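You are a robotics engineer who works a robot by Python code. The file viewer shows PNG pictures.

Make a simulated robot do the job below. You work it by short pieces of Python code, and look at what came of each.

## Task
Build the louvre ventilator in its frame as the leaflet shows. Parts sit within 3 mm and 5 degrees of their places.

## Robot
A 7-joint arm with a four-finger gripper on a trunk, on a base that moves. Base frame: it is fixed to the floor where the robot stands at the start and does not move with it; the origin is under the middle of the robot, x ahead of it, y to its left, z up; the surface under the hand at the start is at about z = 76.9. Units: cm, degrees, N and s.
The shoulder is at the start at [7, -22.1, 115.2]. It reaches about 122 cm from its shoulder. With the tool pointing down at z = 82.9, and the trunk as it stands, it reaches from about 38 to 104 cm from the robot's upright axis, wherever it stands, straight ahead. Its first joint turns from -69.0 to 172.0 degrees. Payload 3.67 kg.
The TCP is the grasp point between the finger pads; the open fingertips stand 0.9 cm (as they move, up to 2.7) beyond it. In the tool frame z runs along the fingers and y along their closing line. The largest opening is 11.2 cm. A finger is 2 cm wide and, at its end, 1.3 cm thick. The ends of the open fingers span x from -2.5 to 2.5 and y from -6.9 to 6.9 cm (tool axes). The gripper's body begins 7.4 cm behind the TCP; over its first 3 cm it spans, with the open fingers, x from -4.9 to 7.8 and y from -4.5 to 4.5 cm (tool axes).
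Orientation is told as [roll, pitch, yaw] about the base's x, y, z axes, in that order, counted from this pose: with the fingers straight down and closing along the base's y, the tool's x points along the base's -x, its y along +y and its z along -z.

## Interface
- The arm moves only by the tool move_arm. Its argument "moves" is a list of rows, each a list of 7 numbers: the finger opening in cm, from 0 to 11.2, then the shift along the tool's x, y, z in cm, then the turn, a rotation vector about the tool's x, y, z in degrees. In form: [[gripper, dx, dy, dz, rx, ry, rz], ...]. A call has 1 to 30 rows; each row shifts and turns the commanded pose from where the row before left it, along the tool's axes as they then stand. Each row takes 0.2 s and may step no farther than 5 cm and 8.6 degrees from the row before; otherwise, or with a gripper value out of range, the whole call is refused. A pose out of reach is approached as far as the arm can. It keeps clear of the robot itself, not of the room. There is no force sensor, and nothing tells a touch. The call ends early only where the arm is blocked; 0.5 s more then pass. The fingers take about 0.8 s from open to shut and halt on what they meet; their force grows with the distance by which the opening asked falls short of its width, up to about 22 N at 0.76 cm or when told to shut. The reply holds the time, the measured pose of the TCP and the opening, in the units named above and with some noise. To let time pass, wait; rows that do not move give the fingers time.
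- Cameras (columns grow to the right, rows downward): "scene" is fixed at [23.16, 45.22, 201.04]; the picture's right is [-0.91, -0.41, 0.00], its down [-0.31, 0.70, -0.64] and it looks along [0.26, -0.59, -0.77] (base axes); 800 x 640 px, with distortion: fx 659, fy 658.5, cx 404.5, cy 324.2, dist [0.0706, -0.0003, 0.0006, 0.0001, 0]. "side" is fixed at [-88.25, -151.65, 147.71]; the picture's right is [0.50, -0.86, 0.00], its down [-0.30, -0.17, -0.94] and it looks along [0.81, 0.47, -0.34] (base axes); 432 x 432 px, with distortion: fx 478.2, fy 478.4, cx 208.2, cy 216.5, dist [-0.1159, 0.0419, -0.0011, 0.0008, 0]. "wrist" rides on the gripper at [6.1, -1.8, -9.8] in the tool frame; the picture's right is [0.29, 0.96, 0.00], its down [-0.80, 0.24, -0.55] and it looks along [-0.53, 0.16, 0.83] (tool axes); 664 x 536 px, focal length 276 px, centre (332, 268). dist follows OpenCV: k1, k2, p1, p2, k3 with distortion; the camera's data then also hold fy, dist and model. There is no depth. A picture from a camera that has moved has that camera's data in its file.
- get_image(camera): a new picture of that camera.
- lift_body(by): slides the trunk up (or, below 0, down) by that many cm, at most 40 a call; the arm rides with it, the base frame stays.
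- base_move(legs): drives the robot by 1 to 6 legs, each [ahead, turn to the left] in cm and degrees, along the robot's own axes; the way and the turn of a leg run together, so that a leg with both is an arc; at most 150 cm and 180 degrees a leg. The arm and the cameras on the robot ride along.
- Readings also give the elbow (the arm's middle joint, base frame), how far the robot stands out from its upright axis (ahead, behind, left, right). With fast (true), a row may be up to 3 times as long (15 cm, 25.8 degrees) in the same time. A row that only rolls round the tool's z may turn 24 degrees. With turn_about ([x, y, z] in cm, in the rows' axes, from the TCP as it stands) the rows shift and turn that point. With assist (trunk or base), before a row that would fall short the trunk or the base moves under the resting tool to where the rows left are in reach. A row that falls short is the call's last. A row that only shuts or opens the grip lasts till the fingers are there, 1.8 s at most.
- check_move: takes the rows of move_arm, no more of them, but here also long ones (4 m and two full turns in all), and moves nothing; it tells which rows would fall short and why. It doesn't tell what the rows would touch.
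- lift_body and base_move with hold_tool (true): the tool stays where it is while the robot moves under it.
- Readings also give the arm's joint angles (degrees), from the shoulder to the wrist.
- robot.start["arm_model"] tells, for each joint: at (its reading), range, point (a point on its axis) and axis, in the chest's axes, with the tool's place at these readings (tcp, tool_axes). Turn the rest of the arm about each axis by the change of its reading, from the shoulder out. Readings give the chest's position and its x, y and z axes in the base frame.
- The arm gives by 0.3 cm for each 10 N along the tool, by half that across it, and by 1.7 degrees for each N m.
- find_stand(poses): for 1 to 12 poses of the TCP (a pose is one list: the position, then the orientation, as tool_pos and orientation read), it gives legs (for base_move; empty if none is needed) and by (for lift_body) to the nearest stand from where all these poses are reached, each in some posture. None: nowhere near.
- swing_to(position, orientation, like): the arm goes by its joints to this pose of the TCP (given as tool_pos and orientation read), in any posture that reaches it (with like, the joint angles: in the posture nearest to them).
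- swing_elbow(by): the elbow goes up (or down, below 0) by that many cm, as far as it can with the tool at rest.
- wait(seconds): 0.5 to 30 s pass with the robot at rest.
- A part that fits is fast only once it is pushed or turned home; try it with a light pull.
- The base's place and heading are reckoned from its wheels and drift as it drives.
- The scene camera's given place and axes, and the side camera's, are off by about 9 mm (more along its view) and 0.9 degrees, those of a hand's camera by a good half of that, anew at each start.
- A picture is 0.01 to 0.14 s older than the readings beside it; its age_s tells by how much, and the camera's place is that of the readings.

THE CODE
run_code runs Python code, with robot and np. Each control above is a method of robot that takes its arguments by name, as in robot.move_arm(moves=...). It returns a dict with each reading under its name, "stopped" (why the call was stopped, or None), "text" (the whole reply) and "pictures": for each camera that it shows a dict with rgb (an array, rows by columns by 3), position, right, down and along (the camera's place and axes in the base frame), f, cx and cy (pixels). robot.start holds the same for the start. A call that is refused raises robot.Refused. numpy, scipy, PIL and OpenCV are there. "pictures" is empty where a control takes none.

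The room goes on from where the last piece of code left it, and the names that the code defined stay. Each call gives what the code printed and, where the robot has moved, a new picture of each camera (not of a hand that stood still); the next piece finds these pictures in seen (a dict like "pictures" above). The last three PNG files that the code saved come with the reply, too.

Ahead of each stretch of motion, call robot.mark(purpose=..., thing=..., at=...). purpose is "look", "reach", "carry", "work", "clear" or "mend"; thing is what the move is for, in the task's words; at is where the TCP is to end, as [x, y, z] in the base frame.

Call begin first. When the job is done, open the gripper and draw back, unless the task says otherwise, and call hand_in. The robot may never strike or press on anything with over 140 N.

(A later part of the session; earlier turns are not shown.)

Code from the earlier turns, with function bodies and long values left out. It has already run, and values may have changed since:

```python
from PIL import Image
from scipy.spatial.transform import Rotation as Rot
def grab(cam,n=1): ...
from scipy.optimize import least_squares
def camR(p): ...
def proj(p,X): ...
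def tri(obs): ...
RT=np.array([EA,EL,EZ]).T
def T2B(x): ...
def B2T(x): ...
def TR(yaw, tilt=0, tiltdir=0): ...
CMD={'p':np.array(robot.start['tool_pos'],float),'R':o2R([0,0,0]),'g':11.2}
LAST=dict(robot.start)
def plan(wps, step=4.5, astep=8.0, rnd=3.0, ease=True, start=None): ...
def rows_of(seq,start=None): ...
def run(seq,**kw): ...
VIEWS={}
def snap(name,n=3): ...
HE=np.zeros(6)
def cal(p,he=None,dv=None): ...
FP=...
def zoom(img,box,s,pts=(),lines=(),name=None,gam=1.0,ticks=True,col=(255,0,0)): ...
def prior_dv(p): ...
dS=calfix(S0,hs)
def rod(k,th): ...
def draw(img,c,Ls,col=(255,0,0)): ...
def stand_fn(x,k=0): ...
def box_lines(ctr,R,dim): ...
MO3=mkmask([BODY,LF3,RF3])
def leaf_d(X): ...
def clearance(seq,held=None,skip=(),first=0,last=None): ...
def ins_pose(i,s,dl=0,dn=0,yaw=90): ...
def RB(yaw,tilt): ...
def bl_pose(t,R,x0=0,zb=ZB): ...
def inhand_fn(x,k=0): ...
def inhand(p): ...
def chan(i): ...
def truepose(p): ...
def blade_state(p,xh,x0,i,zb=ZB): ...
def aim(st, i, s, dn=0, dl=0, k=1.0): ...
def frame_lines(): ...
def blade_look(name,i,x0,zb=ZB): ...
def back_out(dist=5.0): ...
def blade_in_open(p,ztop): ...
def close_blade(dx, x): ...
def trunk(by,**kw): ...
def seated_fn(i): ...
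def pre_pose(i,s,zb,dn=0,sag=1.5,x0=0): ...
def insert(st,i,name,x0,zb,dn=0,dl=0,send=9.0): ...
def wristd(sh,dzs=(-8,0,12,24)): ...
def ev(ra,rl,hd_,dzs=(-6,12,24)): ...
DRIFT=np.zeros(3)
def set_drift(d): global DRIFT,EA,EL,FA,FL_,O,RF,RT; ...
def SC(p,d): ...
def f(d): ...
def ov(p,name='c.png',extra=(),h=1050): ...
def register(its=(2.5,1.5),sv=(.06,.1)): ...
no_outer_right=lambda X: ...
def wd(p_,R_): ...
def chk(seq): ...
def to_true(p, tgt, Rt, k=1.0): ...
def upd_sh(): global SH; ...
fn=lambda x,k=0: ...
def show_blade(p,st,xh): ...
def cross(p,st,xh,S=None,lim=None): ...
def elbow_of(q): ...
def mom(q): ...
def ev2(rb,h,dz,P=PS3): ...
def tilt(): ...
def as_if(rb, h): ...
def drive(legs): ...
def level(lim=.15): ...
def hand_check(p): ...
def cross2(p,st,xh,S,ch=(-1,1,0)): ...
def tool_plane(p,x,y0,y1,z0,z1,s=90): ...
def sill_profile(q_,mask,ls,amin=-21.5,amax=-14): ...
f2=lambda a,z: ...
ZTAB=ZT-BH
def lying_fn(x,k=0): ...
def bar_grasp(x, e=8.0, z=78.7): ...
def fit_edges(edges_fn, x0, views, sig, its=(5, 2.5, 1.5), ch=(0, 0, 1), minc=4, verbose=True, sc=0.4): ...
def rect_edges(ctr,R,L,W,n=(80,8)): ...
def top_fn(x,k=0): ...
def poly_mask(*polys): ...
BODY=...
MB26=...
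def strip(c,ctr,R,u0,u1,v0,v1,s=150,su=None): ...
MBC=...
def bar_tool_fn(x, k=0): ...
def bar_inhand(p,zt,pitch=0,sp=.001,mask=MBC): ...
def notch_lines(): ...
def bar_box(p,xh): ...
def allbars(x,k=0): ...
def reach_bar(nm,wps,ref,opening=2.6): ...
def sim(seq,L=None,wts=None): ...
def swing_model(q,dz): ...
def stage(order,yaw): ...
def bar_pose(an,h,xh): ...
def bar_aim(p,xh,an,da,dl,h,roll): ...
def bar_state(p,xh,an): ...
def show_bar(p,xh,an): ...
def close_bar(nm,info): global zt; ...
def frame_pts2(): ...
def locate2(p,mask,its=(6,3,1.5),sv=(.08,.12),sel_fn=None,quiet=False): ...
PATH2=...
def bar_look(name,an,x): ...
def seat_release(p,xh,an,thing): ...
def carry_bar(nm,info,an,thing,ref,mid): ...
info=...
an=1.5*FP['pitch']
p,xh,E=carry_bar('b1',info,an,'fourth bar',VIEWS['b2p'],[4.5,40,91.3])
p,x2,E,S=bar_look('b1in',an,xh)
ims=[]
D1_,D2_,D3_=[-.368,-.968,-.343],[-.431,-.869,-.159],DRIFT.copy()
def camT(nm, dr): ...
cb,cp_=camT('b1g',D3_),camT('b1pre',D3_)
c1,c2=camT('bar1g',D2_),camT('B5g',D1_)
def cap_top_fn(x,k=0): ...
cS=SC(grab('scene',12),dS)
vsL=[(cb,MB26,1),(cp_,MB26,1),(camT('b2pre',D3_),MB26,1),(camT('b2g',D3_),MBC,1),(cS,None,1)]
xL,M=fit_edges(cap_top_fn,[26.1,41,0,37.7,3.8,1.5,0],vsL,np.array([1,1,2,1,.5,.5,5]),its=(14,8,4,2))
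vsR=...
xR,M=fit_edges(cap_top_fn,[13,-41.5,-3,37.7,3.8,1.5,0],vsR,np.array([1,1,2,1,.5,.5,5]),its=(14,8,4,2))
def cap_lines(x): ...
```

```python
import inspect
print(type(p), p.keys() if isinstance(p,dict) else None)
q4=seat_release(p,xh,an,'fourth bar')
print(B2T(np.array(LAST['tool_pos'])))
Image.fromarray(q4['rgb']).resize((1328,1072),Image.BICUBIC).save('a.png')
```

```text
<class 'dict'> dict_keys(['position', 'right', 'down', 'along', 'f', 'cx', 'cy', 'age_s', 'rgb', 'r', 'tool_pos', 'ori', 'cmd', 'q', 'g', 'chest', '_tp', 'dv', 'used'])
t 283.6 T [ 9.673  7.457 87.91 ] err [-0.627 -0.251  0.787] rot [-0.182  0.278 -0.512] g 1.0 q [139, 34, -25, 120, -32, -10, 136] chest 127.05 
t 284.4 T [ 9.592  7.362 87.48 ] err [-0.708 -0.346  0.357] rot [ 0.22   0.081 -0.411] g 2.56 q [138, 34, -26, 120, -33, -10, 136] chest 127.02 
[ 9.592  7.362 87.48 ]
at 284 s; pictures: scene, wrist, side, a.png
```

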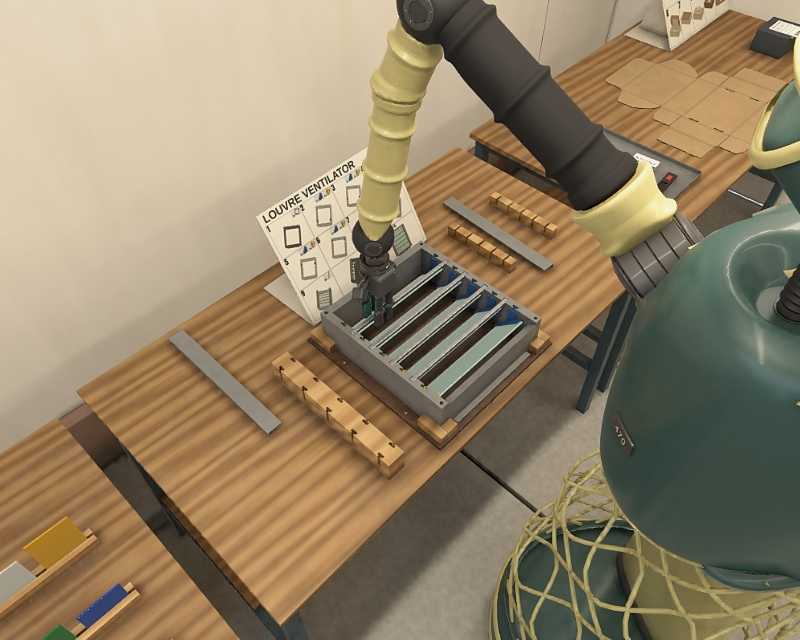

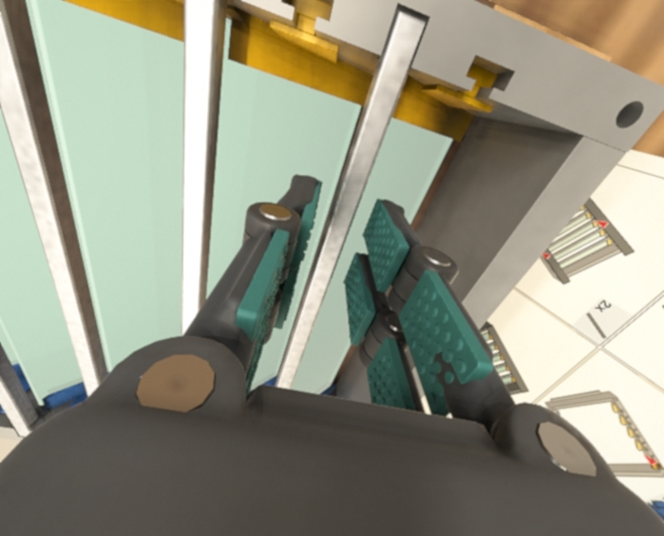

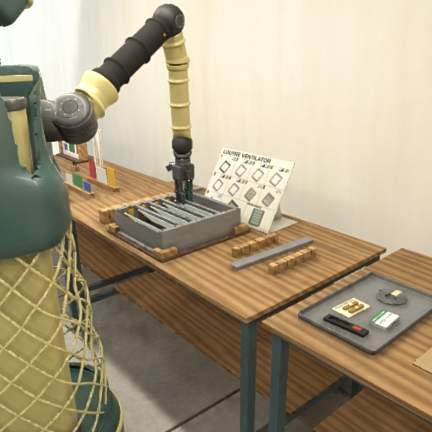

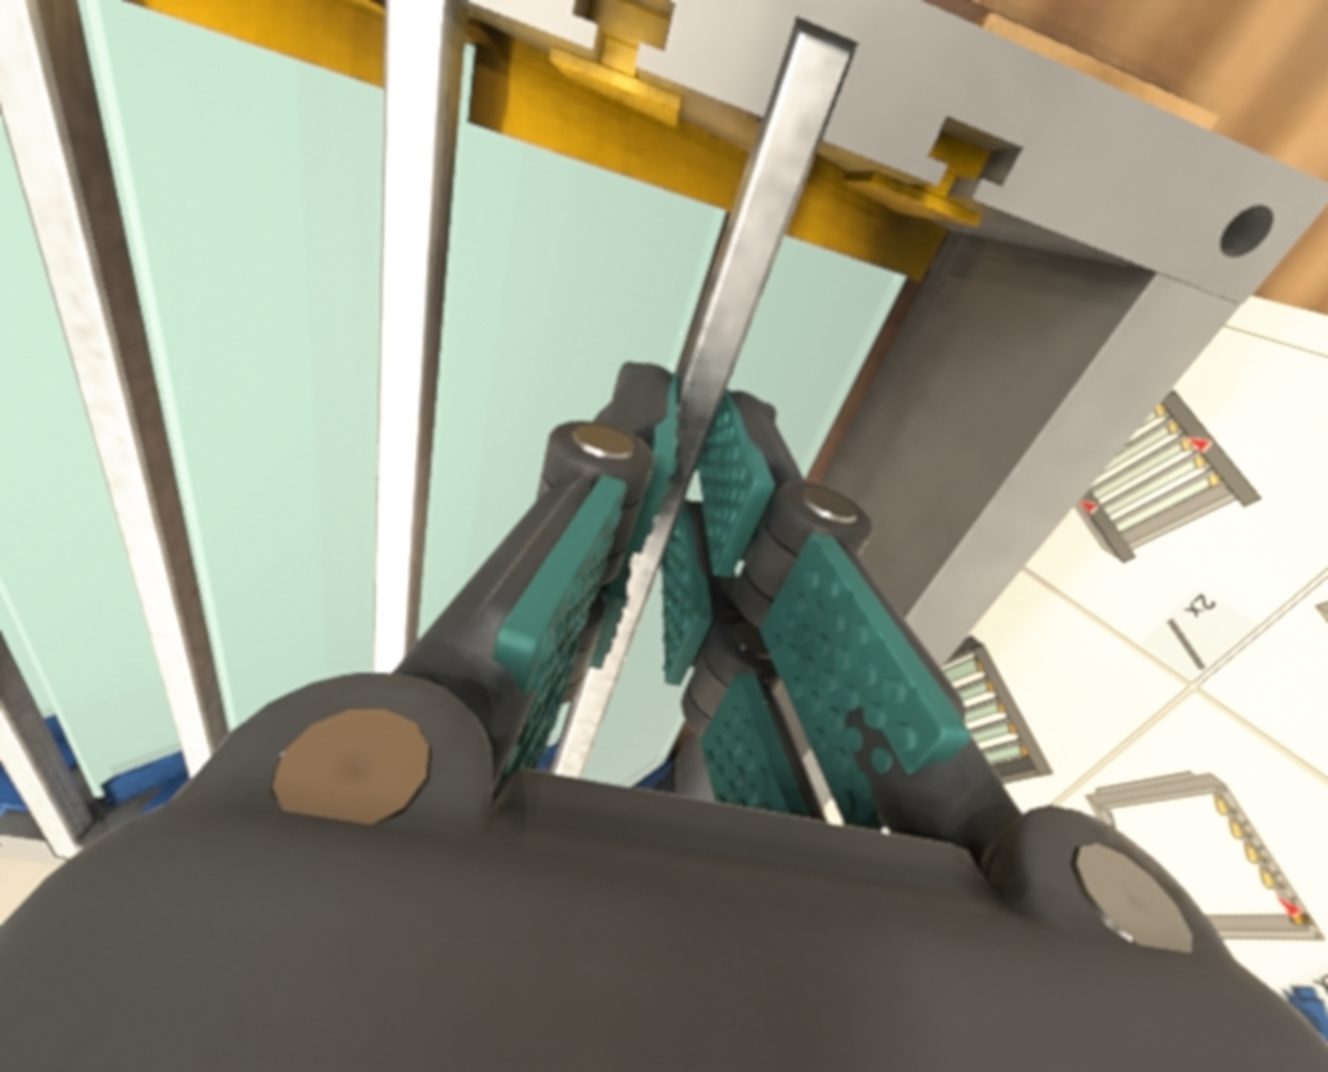

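```python
print(list(VIEWS.keys()))
print(xL,xR)
def endviews(pt_T,nmax=12):
    out=[]
    for nm,q_ in VIEWS.items():
        if not isinstance(q_,dict) or 'tool_pos' not in q_: continue
        X=T2B(pt_T);d=X-np.array(q_['position']);dep=d@np.array(q_['along'])
        if dep<3: continue
        u=proj(q_,X[None])[0]
        if 10<u[0]<654 and 10<u[1]<526:
            dT=d@RT
            out.append((round(float(np.linalg.norm(d)),1),nm,u.round(),np.round(dT,1)))
    return sorted(out,key=lambda t:t[0])
for o in endviews([7.4,41.5,76.6])[:40]: print(o)
print()
for o in endviews([-5.6,-40.6,76.6])[:20]: print(o)
```

```text
['leaf', 'jambL', 'y1a', 'start', 'y1b', 'y1c', 'y1d', 'y1e', 'y1f', 'y1g', 'y1h', 'b1b', 'b1c', 'b1e', 'b1f', 'b1h', 'y2b', 'y2e', 'y2f', 'y2h', 'b2b', 'b2e', 'b2f', 'b2h', 'y3b', 'y3e', 'y3f', 'y3h', 'b3b', 'b3e', 'b3f', 'b3h', 'y4b', 'y4e', 'y4f', 'y4h', 'b4b', 'b4e', 'b4f', 'b4h', 'y5b', 'y5e', 'y5f', 'y5h', 'b5b', 'b5e', 'b5f', 'b5h', 'B2g', 'B2c', 'B2p', 'B2q', 'B2r', 'B2s', 'B2h', 'B1g', 'B1c', 'B1l', 'B1p', 'B1r', 'B1s', 'pre_drive', 'post_drive', 'B5pre', 'B5g', 'B5c', 'B5look', 'B5p', 'B5r', 'B5s', 'B4look', 'B4g', 'B4g2', 'B4g3', 'level', 'B4look2', 'B4pre', 'B4c', 'B4look3', 'B4p', 'B4r', 'B4s', 'B3look', 'B3pre', 'B3g', 'B3c', 'B3look3', 'B3p', 'B3r', 'B3rel', 'bar1pre', 'bar1g', 'bar1c', 'bar1p', 'bar1in', 'bar1s', 'post_drive3', 'b3pre', 'b3g', 'b3c', 'b3p', 'b3in', 'second barseat', 'b2pre', 'b2g', 'b2c', 'b2p', 'b2in', 'third barseat', 'b1pre', 'b1g', 'b1p', 'b1in', 'fourth barseat']
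[26.255 40.873  0.206 37.901  3.899  1.427  1.651] [ 13.116 -41.008  -2.962  37.553   3.889   1.286   0.009]
(17.9, 'b1c', array([100., 253.]), array([ 10.1,  -8.9, -11.8]))
(18.0, 'b1g', array([ 99., 252.]), array([ 10.1,  -9. , -11.9]))
(18.1, 'b2g', array([214., 322.]), array([ 13.5,  -2.4, -11.9]))
(18.3, 'b2c', array([212., 325.]), array([ 13.8,  -2.5, -11.9]))
(20.3, 'b1pre', array([130., 230.]), array([ 10.2,  -9.4, -14.8]))
(20.7, 'b2pre', array([225., 295.]), array([ 14.1,  -2.6, -14.9]))
(21.6, 'b5b', array([526.,  81.]), array([ -3.5,  10.2, -18.7]))
(21.9, 'b4b', array([450., 207.]), array([  4.4,  10.3, -18.8]))
(23.9, 'y5b', array([585., 104.]), array([ -3.6,  14.4, -18.7]))
(24.2, 'y4b', array([501., 222.]), array([  4.2,  14.5, -18.9]))
(24.7, 'b3b', array([407., 289.]), array([ 12. ,  10.6, -18.8]))
(25.7, 'B2g', array([636., 146.]), array([ -2.7,  18.3, -17.9]))
(26.0, 'B2c', array([636., 146.]), array([ -2.7,  18.6, -18. ]))
(26.0, 'B1g', array([333., 333.]), array([ 18.1,   5.8, -17.9]))
(26.0, 'B1c', array([333., 332.]), array([ 18. ,   5.8, -17.8]))
(26.5, 'y3b', array([446., 300.]), array([ 11.9,  14.4, -18.7]))
(29.4, 'b2b', array([374., 350.]), array([ 19.9,  10.9, -18.6]))
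(31.1, 'y2b', array([408., 357.]), array([ 20. ,  14.7, -18.7]))
(32.6, 'b3g', array([ 87., 417.]), array([ 27. , -13.8, -12. ]))
(32.6, 'b3c', array([ 84., 418.]), array([ 27. , -13.9, -11.9]))
(33.9, 'b3pre', array([103., 384.]), array([ 27.1, -14.1, -14.8]))
(35.0, 'y5h', array([650., 195.]), array([ -0.9,  27.1, -22.1]))
(35.1, 'b1b', array([348., 392.]), array([ 27.7,  10.9, -18.6]))
(35.3, 'B1l', array([333., 261.]), array([ 17.8,   5.8, -29.9]))
(35.6, 'y4h', array([589., 257.]), array([  5.5,  27.3, -22.2]))
(36.4, 'y1b', array([380., 398.]), array([ 27.6,  14.9, -18.6]))
(36.5, 'y1c', array([378., 398.]), array([ 27.7,  14.7, -18.6]))
(37.2, 'y3h', array([545., 305.]), array([ 11.8,  27.6, -22.1]))
(37.5, 'y5f', array([609., 182.]), array([ -0.7,  27.1, -26. ]))
(37.7, 'y4f', array([564., 241.]), array([  5.4,  27.2, -25.6]))
(38.1, 'y5e', array([605., 180.]), array([ -0.8,  27.2, -26.6]))
(38.9, 'y4e', array([556., 240.]), array([  5.9,  27.6, -26.8]))
(39.3, 'y3f', array([522., 285.]), array([ 11.7,  27.3, -25.7]))
(39.5, 'y2h', array([505., 345.]), array([ 18. ,  27.3, -22.1]))
(40.1, 'y1a', array([373., 351.]), array([ 27.7,  14.5, -25.2]))
(40.2, 'y3e', array([519., 282.]), array([ 11.9,  27.5, -26.7]))
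(40.7, 'y1d', array([373., 350.]), array([ 27.8,  14.9, -25.8]))
(41.5, 'y2f', array([493., 324.]), array([ 17.9,  27.5, -25.5]))
(42.6, 'y2e', array([491., 318.]), array([ 18. ,  27.8, -26.8]))
(42.9, 'y1g', array([478., 375.]), array([ 24.2,  27.6, -22.1]))

(19.0, 'bar1c', array([559., 281.]), array([  7.1,  13. , -11.9]))
(19.1, 'bar1g', array([550., 287.]), array([  7.6,  12.9, -11.9]))
(21.5, 'bar1pre', array([512., 252.]), array([  7.6,  12.8, -15.5]))
(22.8, 'B5c', array([106., 165.]), array([ 12. ,   8.1, -17.7]))
(23.1, 'B5g', array([102., 162.]), array([ 12.3,   8.1, -17.7]))
(26.5, 'B5pre', array([151., 152.]), array([ 11.9,   8.2, -22.2]))
(32.6, 'B4look', array([525., 123.]), array([ -4.6,  16.9, -27.5]))
(32.8, 'B4look2', array([504., 136.]), array([ -3.4,  16.4, -28.3]))
(36.6, 'b1f', array([ 18., 125.]), array([ 10.6, -24. , -25.5]))
(37.8, 'b1e', array([ 27., 121.]), array([ 10.6, -24.4, -26.9]))
(47.4, 'start', array([131.,  34.]), array([ 10.3, -21.1, -41.1]))
(49.6, 'B3look', array([613., 294.]), array([-40.7,   9.5, -26.7]))
(58.2, 'second barseat', array([231., 456.]), array([ -1.1, -54.2, -21.1]))
(58.3, 'b3in', array([233., 454.]), array([ -1.1, -54.3, -21.2]))
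(58.4, 'b3p', array([236., 447.]), array([ -0.6, -54. , -22.4]))
(58.4, 'third barseat', array([192., 451.]), array([ -7.2, -54.1, -20.9]))
(58.5, 'b2in', array([193., 450.]), array([ -7.2, -54.1, -21.1]))
(59.1, 'b2p', array([198., 439.]), array([ -7.4, -54.1, -22.6]))
(59.7, 'fourth barseat', array([155., 442.]), array([-13.5, -54.2, -21. ]))
(59.8, 'b1in', array([154., 441.]), array([-13.5, -54.2, -21.2]))
at 284 s; pictures: none, as the robot has not moved
```

```python
ims=[]
for nm,(u,v) in [('b1g',(105,255)),('b2g',(222,322)),('bar1g',(545,287)),('B1g',(340,330)),('b3g',(95,412)),('b3b',(410,289))]:
    ims.append(zoom(VIEWS[nm]['rgb'],(u-50,v-40,u+50,v+40),5.5,gam=.8))
Image.fromarray(np.vstack([np.hstack(ims[:3]),np.hstack(ims[3:])])).save('a.png')
Image.fromarray(VIEWS['b2g']['rgb']).resize((1328,1072),Image.BICUBIC).save('b.png')
```

```text
at 284 s; pictures: a.png, b.png
```

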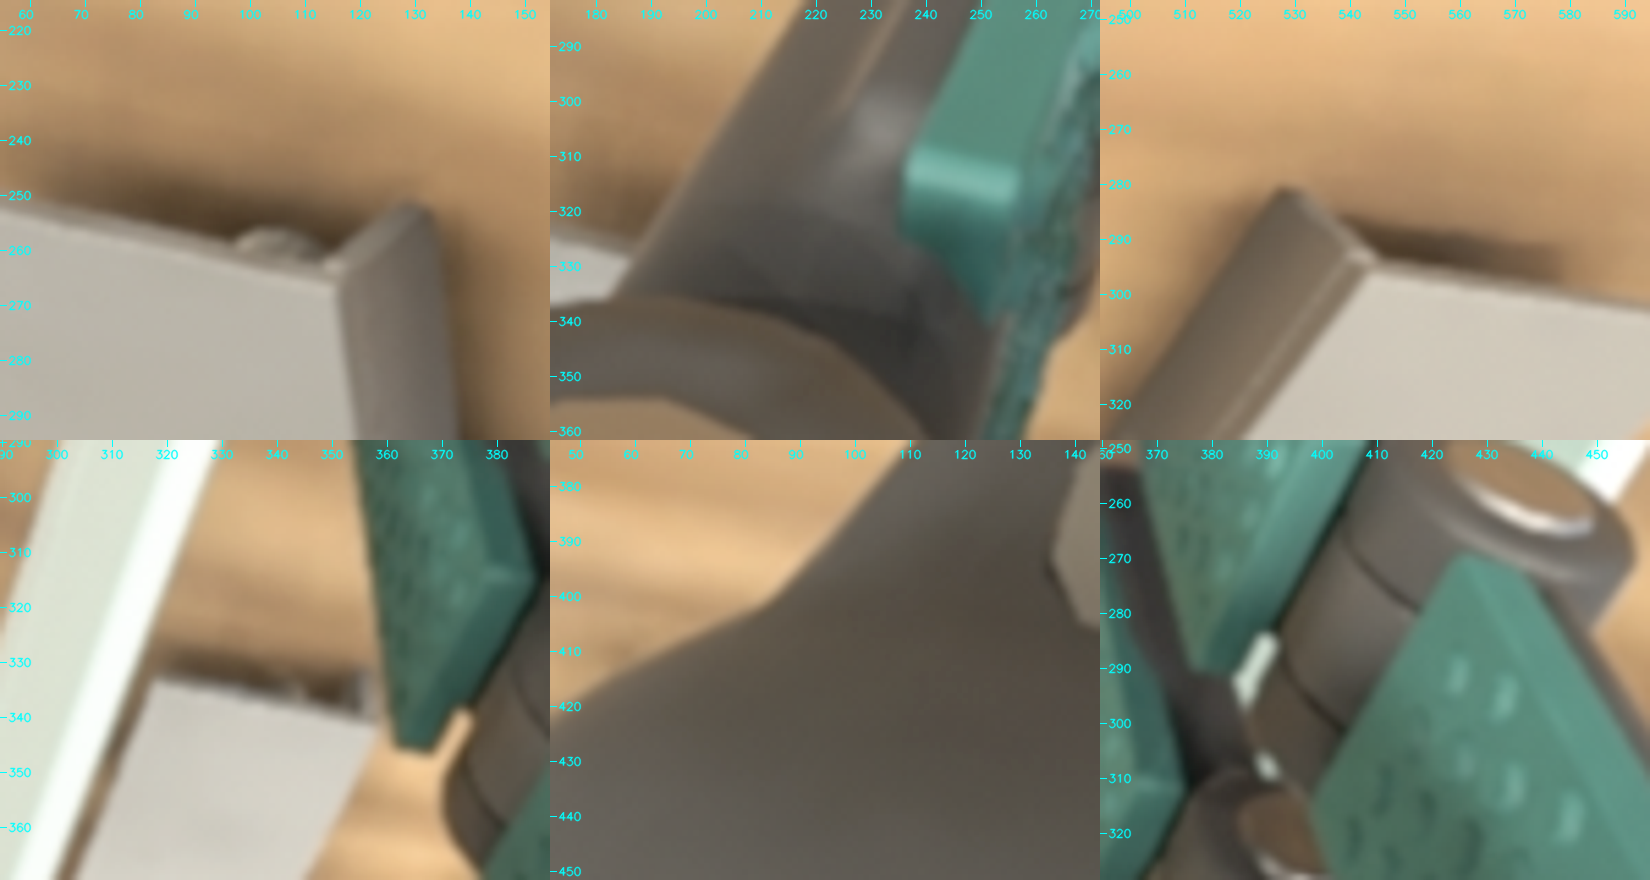

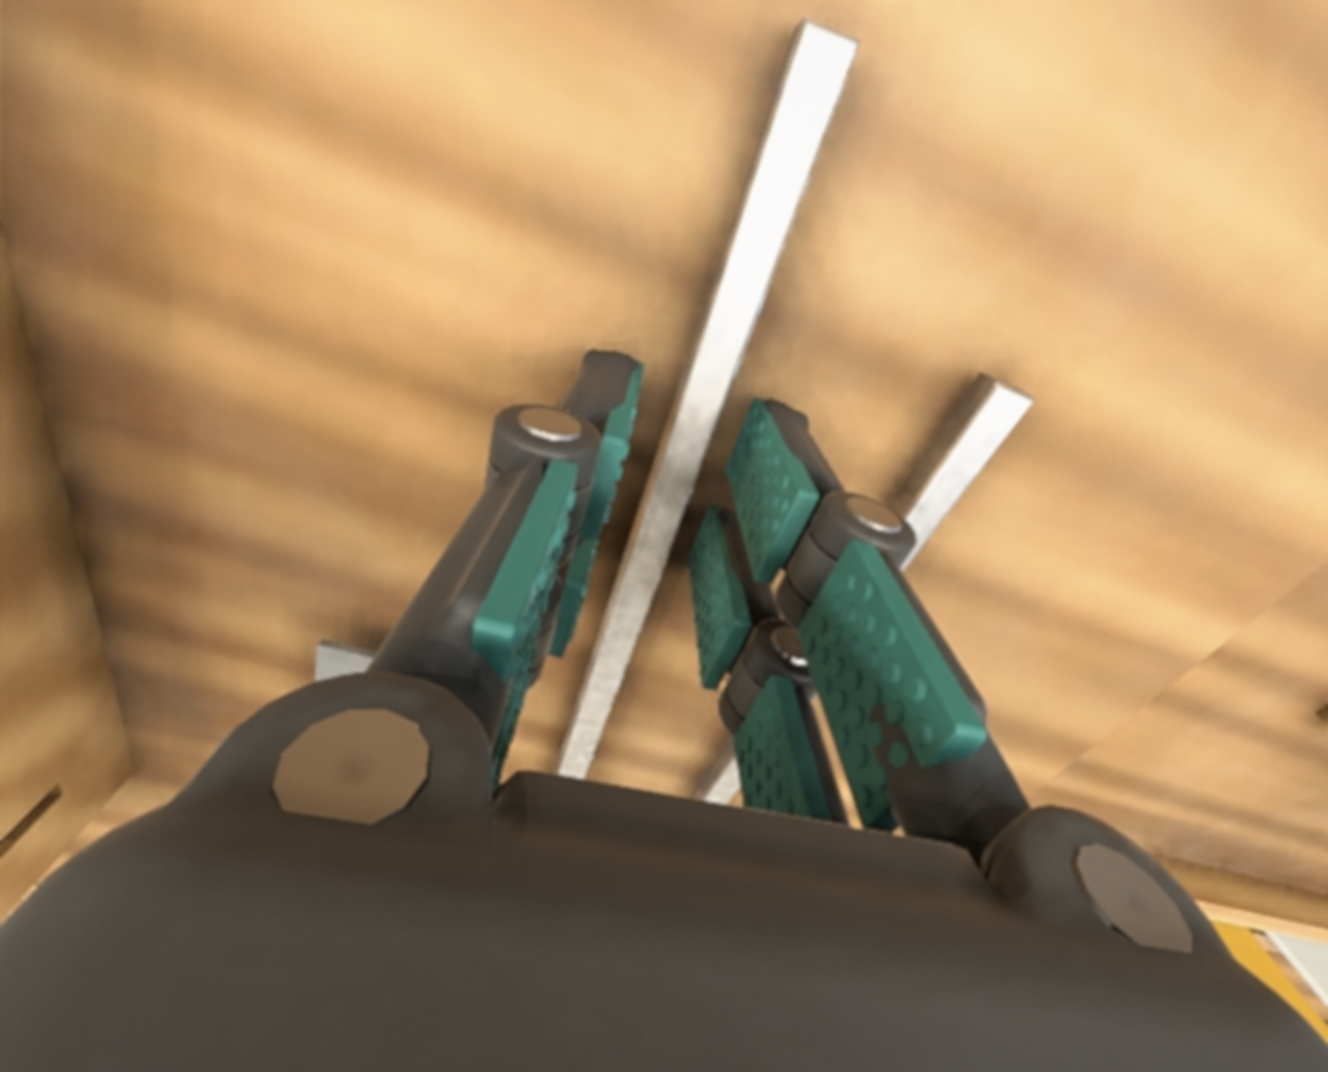

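```python
q_=VIEWS['b1g'];print('dv' in q_, 'dv' in VIEWS['b1pre'], q_.get('dv'))
c=cal(q_,HE,q_.get('dv',prior_dv(q_)))
print(B2T(c['position']))
zoom(q_['rgb'],(20,230,150,310),12,gam=.9,name='a.png')
zoom(VIEWS['b1pre']['rgb'],(60,205,190,285),12,gam=.9,name='b.png')
```

```text
True True [ 0.055  0.047 -0.04  -0.049 -0.034  0.085]
[-2.544 50.472 88.347]
at 284 s; pictures: a.png, b.png
```

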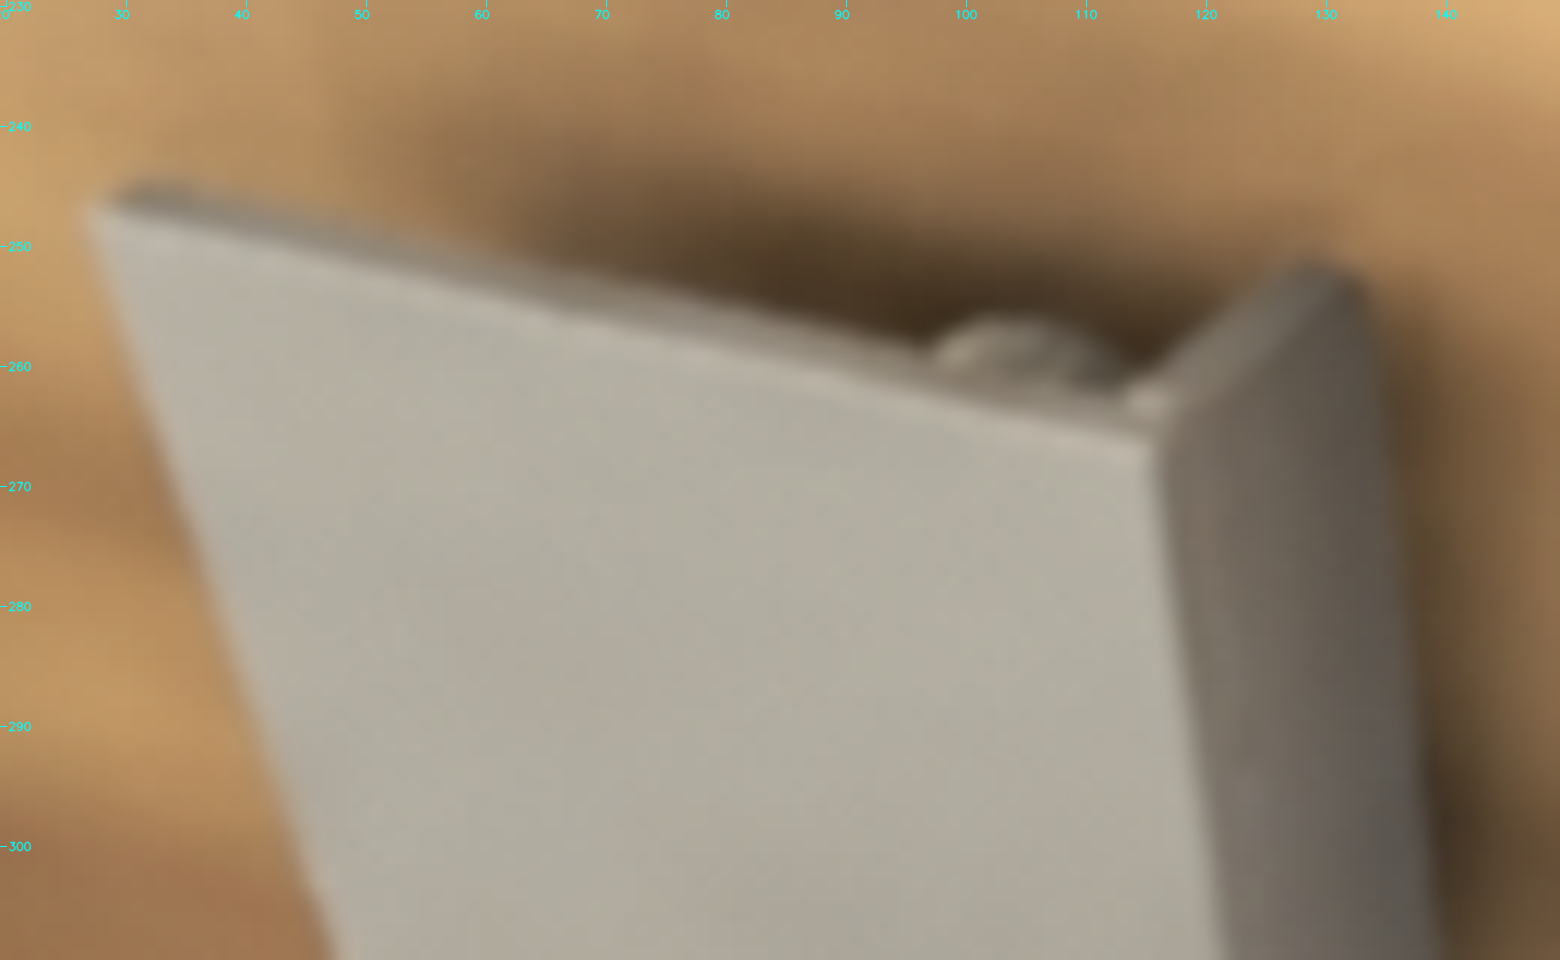

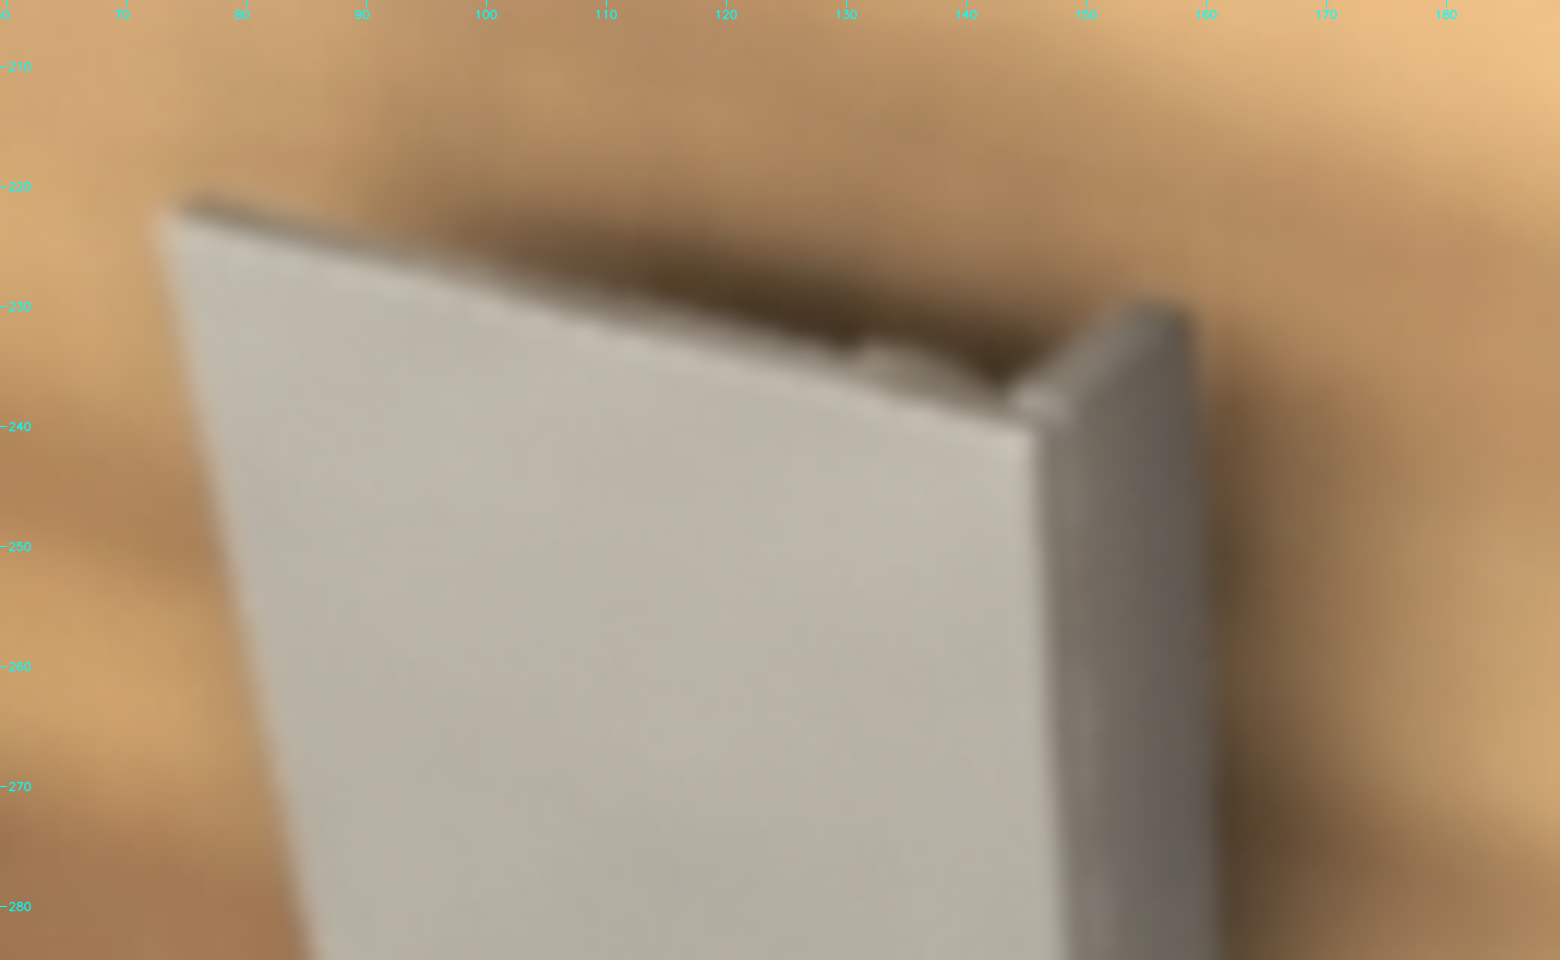

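```python
cs=[cal(VIEWS[n],HE,VIEWS[n]['dv']) for n in ('b1g','b1pre')]
PT=[dict(oc=(115.6,266.3),ic=(26.6,246.2),lo=(133,252.6),li=(128,250.8),ib=(31,244.2),oe=(121.6,309.5),ie=(47.6,309.5),be=(139.8,309.5),arc=[(97.4,258.6),(100,256.6),(104,255.7),(108,256.6),(111,258.6),(113,261.6)]),
    dict(oc=(145.3,240.2),ic=(72.6,222.0),lo=(158.4,230.3),li=(154.3,229.1),ib=(76,220.6),oe=(148.4,284.5),ie=(85.6,284.5),be=(161.3,284.5),arc=[(130.6,233.8),(134,232.8),(138,234),(141,236.2)])]
def capm(x):
    R=RT@rod([0,0,1],np.radians(x[3]))@rod([1,0,0],np.radians(x[4]));o=T2B(x[:3]);return lambda v:o+np.atleast_2d(v)@R.T
def dl(c,A,B,u):
    a,b=proj(c,np.vstack([A,B]));t=(b-a)/np.linalg.norm(b-a);return (np.array(u)-a)@[-t[1],t[0]]
def rs(x):
    M=capm(x);W,H,tl,tp,xp,yp,Hp,rp=x[5:];o=[]
    for c,d in zip(cs,PT):
        for k,v in dict(oc=[0,0,0],ic=[0,-W,0],lo=[0,0,-H],li=[0,-tl,-H],ib=[0,-W,-tp]).items(): o+=list(proj(c,M(v))[0]-d[k])
        o+=[dl(c,M([0,0,0]),M([5,0,0]),d['oe']),dl(c,M([0,-W,0]),M([5,-W,0]),d['ie']),dl(c,M([0,0,-H]),M([5,0,-H]),d['be'])]
        th=np.linspace(0,2*np.pi,720);U=proj(c,M(np.c_[xp+rp*np.cos(th),-yp+rp*np.sin(th),np.full(720,-Hp)]));cen=U.mean(0)
        for u in d['arc']:
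            j=np.linalg.norm(U-u,axis=1).argmin();o.append(np.linalg.norm(U[j]-u)*np.sign(np.linalg.norm(u-cen)-np.linalg.norm(U[j]-cen)))
    o=list(np.array(o)/.3)
    o+=[(M([0,0,-H])[0,2]-ZTAB)/.05,(M([xp,-yp,-Hp])[0,2]-ZTAB)/.06,(xp-1.02)/.03]
    return np.array(o)
s=least_squares(rs,[7.4,42.8,77.25,.2,0,3.9,1.35,.25,.22,1.02,1.27,1.35,.35],diff_step=1e-3,x_scale=.1)
print(np.round(s.x,3));print(np.round(np.sqrt(np.diag(np.linalg.pinv(s.jac.T@s.jac))),3));print(np.round(s.fun,1))
capfit=s.x
```

```text
[ 7.257 42.886 77.547  0.216  0.043  3.701  1.389  0.253  0.23   1.017  1.378  1.35   0.386]
[0.024 0.02  0.03  0.135 0.236 0.015 0.014 0.013 0.014 0.026 0.029 0.038 0.013]
[-0.4 -0.3 -1.5 -1.7  1.1 -4.2  0.  -2.5 -0.6 -3.2  1.   1.9 -1.8  2.3 -3.7 -3.1 -1.8 -1.7 -2.6  0.5  4.3 -0.1  3.7  1.3  1.6  0.2  1.8 -0.2  2.7 -0.3  1.2 -1.9  0.9  3.3  4.   4.5  5.6  5.3 -0.1]
at 284 s; pictures: none, as the robot has not moved
```

```python
def rs2(x):
    M=capm(x);W,H,tl,tp,xp,yp,Hp,rp=x[5:13];o=[]
    cs2=[cs[0],dict(cs[1],position=cs[1]['position']+RT@x[13:16])]
    for c,d in zip(cs2,PT):
        for k,v in dict(oc=[0,0,0],ic=[0,-W,0],lo=[0,0,-H],li=[0,-tl,-H],ib=[0,-W,-tp]).items(): o+=list(proj(c,M(v))[0]-d[k])
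        o+=[dl(c,M([0,0,0]),M([5,0,0]),d['oe']),dl(c,M([0,-W,0]),M([5,-W,0]),d['ie']),dl(c,M([0,0,-H]),M([5,0,-H]),d['be'])]
        th=np.linspace(0,2*np.pi,2000);U=proj(c,M(np.c_[xp+rp*np.cos(th),-yp+rp*np.sin(th),np.full(2000,-Hp)]));cen=U.mean(0)
        for u in d['arc']:
            j=np.linalg.norm(U-u,axis=1).argmin();t=U[(j+1)%2000]-U[j-1];n=np.array([-t[1],t[0]])/np.linalg.norm(t);n*=np.sign(n@(U[j]-cen));o.append((u-U[j])@n)
    o=list(np.array(o)/.3)
    o+=[(M([0,0,-H])[0,2]-ZTAB)/.03,(M([xp,-yp,-Hp])[0,2]-ZTAB)/.05,(xp-1.02)/.05]+list(x[13:16]/.3)
    return np.array(o)
s=least_squares(rs2,[7.4,42.8,77.25,.2,0.1,3.9,1.35,.25,.22,1.02,1.27,1.35,.35,.01,.01,.01],x_scale=.1)
print(np.round(s.x,3));print(np.round(np.sqrt(np.diag(np.linalg.pinv(s.jac.T@s.jac))),3));print(np.round(s.fun,1))
capfit=s.x
print(VIEWS['b1pre']['dv'],prior_dv(VIEWS['b1pre']),VIEWS['b1g']['dv'],prior_dv(VIEWS['b1g']))
```

```text
[ 7.562 42.679 77.263  0.325  0.202  3.811  1.405  0.255  0.237  1.024  1.365  1.315  0.422  0.106 -0.004  0.08 ]
[0.025 0.02  0.028 0.136 0.239 0.018 0.014 0.014 0.015 0.035 0.032 0.041 0.018 0.037 0.035 0.052]
[-0.6  2.2 -1.4  0.8  0.3 -1.2 -0.4  0.7 -0.3 -0.8  0.9  1.8 -2.3  1.4 -1.4 -0.   0.8  0.2 -2.2  0.8  1.1 -0.5  0.2  1.3 -0.9  0.4 -0.6 -0.5 -0.8  0.5  2.  -1.5 -1.4  0.5  1.2  1.6 -0.7  1.3  0.1
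  0.4 -0.   0.3]
[ 0.083 -0.009 -0.097  0.    -0.063  0.117] [ 0.083 -0.009 -0.097  0.    -0.063  0.117] [ 0.055  0.047 -0.04  -0.049 -0.034  0.085] [ 0.055  0.047 -0.04  -0.049 -0.034  0.085]
at 284 s; pictures: none, as the robot has not moved
```

```python
ref=VIEWS['b1g']
tp_,tR_=to_true(ref,T2B([13.8,40.8,81.8]),TR(0.3))
P0=B2T(CMD['p'])
wps=[(T2B([P0[0],P0[1]+.3,92.5]),CMD['R'],2.6,3),(T2B([12.5,30,90.5]),TR(-25),5.0,8),(tp_+[0,0,3.5]-RT@[0,1.0,0],tR_,5.6,3),(tp_,tR_,5.6)]
seq=plan(wps,step=4.5,astep=9.5)
def rows_ok(seq):
    r=np.array(rows_of(seq));return np.linalg.norm(r[:,1:4],axis=1).max(),np.linalg.norm(r[:,4:],axis=1).max()
seq=plan(wps)
print(len(seq),rows_ok(seq));print(clearance(seq,first=2));print(chk(seq))
Q=sim(seq);print(np.round(Q[::3]));print([np.round(mom(q)) for q in Q[::3]])
for s_ in seq: print(np.round(B2T(s_[0]),1),round(s_[2],1))
```

```text
14 (np.float64(4.07694214782281), np.float64(7.8460881285149995))
{'frame': (2.7, 5), 'rack': (3.2, 10), 'table': (2.8, 13)}
every row is in reach
[[141.  34. -26. 120. -32. -12. 135.]
 [141.  32. -18. 117. -38. -19. 125.]
 [136.  33.  -8. 111. -44. -25. 112.]
 [128.  34.   4. 102. -49. -32.  95.]
 [115.  33.  16.  90. -52. -36.  77.]]
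[array([ 35., -47.]), array([ 38., -45.]), array([ 41., -43.]), array([ 46., -42.]), array([ 51., -40.])]
[10.3  7.8 89.5] 2.6
[10.5  9.9 92.2] 2.8
[10.8 12.6 92.1] 3.1
[11.  15.3 91.8] 3.4
[11.3 18.  91.6] 3.7
[11.6 20.6 91.4] 4.0
[11.8 23.3 91.1] 4.3
[12.1 26.  90.7] 4.6
[12.4 28.8 90.1] 4.8
[12.8 31.6 89.2] 5.1
[13.1 34.5 87.9] 5.3
[13.6 37.4 86.2] 5.5
[13.9 40.2 83.3] 5.6
[13.9 40.8 81.4] 5.6
at 284 s; pictures: scene, wrist, side
```

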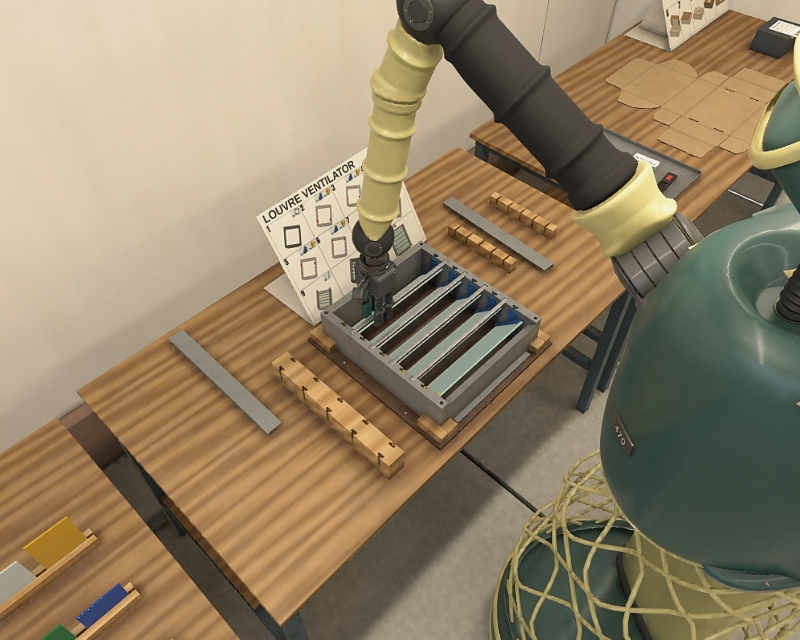

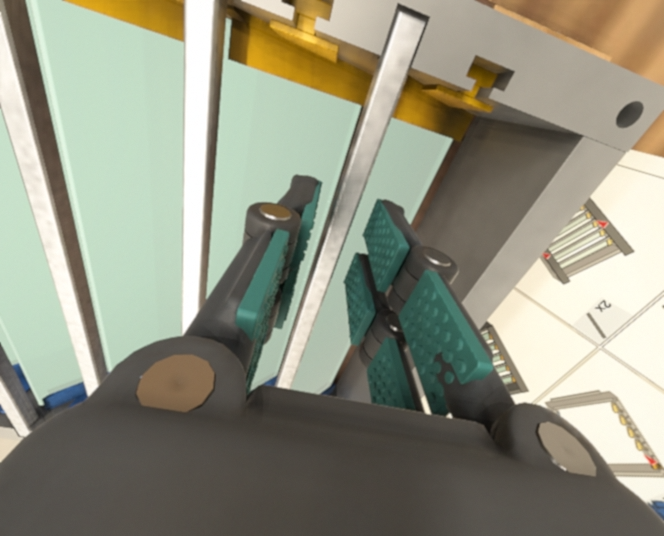

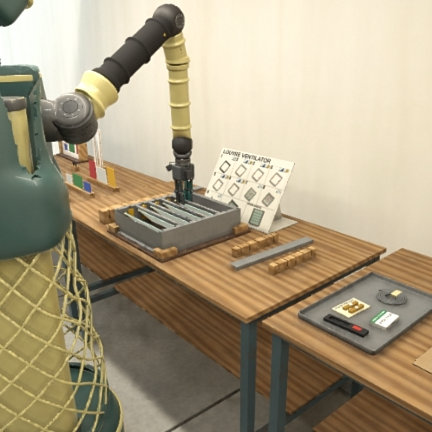

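```python
robot.mark(purpose='reach',thing='left cover strip (cap)',at=list(T2B([13.8,40.8,78.8])))
run(seq);level()
p=snap('cLpre',3);p['dv']=prior_dv(p)
c=cal(p,HE,p['dv'])
Image.fromarray(draw(np.array(Image.fromarray(p['rgb']).resize((1660,1340),Image.BICUBIC)),dict(c,f=c['f']*2.5,cx=(c['cx']+.5)*2.5-.5,cy=(c['cy']+.5)*2.5-.5),cap_lines(xL),(255,0,0))).save('a.png')
t,R=truepose(p);print(B2T(t),Rot.from_matrix(R@TR(0).T).as_rotvec(degrees=True)@RT)
```

```text
t 287.6 T [13.518 40.728 81.83 ] err [-0.399 -0.053  0.426] rot [ 0.146  0.262 -0.479] g 5.62 q [114, 33, 17, 89, -54, -36, 78] chest 127.17 
pitch 0.01 roll 0.02 M [ 51. -40.] [-1.08, -26.15, 127.17] [-1.24, -26.12, 33.9]
[13.588 40.723 81.776] [0.1   0.178 0.408]
at 288 s; pictures: scene, wrist, side, a.png
```

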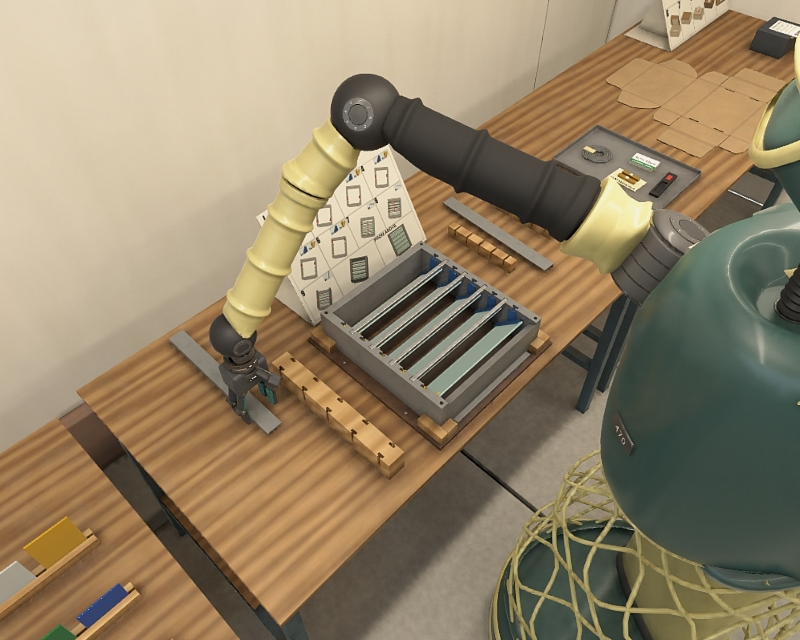

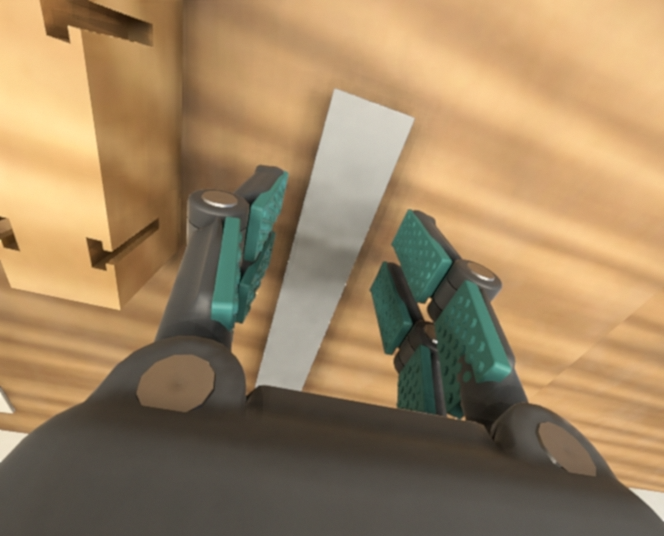

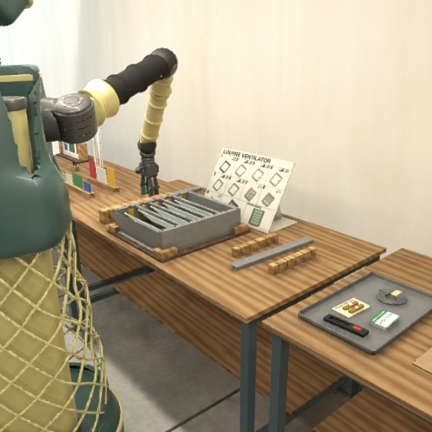

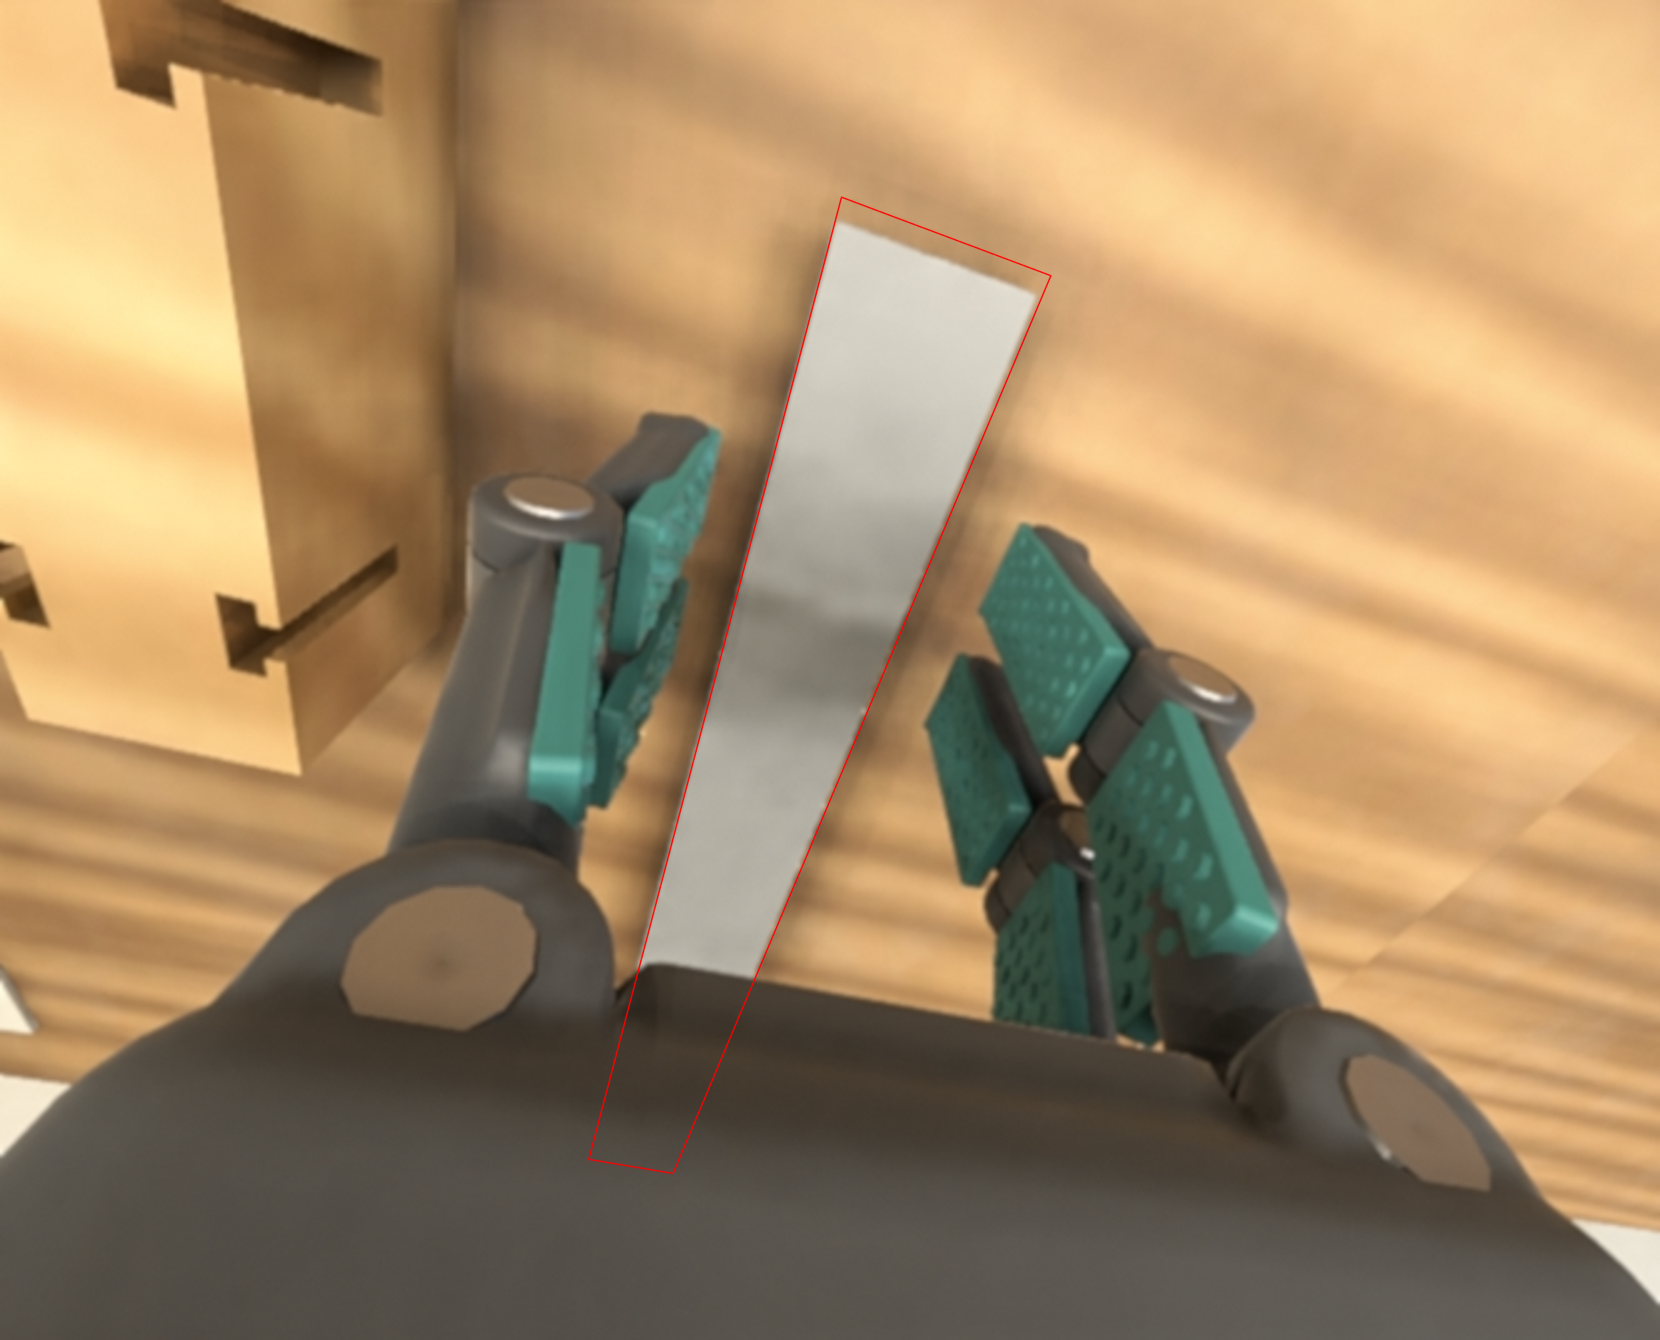

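```python
CL=37.7
def cap_edges(o,R,W,umax=24):
    # o: centre of the near end's top edge, R[:,0]: toward the far end, R[:,2]: up
    u=np.r_[np.linspace(.25,4,26),np.linspace(4.2,umax,70)];v=np.linspace(-.42,.42,26)*W;P_=[];T_=[];N_=[]
    for s_ in (1,-1): P_.append(np.c_[u,np.full(len(u),s_*W/2)]);T_+=[[1,0]]*len(u);N_+=[[0,-s_]]*len(u)
    P_.append(np.c_[np.zeros(len(v)),v]);T_+=[[0,1]]*len(v);N_+=[[1,0]]*len(v)
    A=R[:,:2].T;return o+np.vstack(P_)@A,np.array(T_)@A,np.array(N_)@A
def eul(x): return rod([0,0,1],np.radians(x[3]))@rod([0,1,0],np.radians(x[4]))@rod([1,0,0],np.radians(x[5]))
def capT_fn(x,k=0): return cap_edges(T2B(x[:3]),RT@eul(x),x[6])
def cap_outline(o,R,W): return [o+np.array([[0,W/2,0],[CL,W/2,0],[CL,-W/2,0],[0,-W/2,0],[0,W/2,0]])@R.T]
xT,M=fit_edges(capT_fn,[7.65,40.8,ZTAB+1.39,.2,0,0,3.82],[(c,BODY if BODY.dtype==bool and BODY.ndim==2 and BODY.shape==(536,664) else None,1.)],np.array([.5,.5,.001,1,.05,.3,.2]),its=(4,2,1.5),ch=(-.5,0,1))
print(type(BODY),np.shape(BODY))
zoom(p['rgb'],(230,70,450,400),3.4,pts=M[0][1],name='a.png')
```

```text
Traceback (most recent call last):
  File "code146", line 11, in <module>
    xT,M=fit_edges(capT_fn,[7.65,40.8,ZTAB+1.39,.2,0,0,3.82],[(c,BODY if BODY.dtype==bool and BODY.ndim==2 and BODY.shape==(536,664) else None,1.)],np.array([.5,.5,.001,1,.05,.3,.2]),its=(4,2,1.5),ch=(-.5,0,1))
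                                                                         ^^^^^^^^^^
AttributeError: 'list' object has no attribute 'dtype'
at 288 s; pictures: none, as the robot has not moved
```

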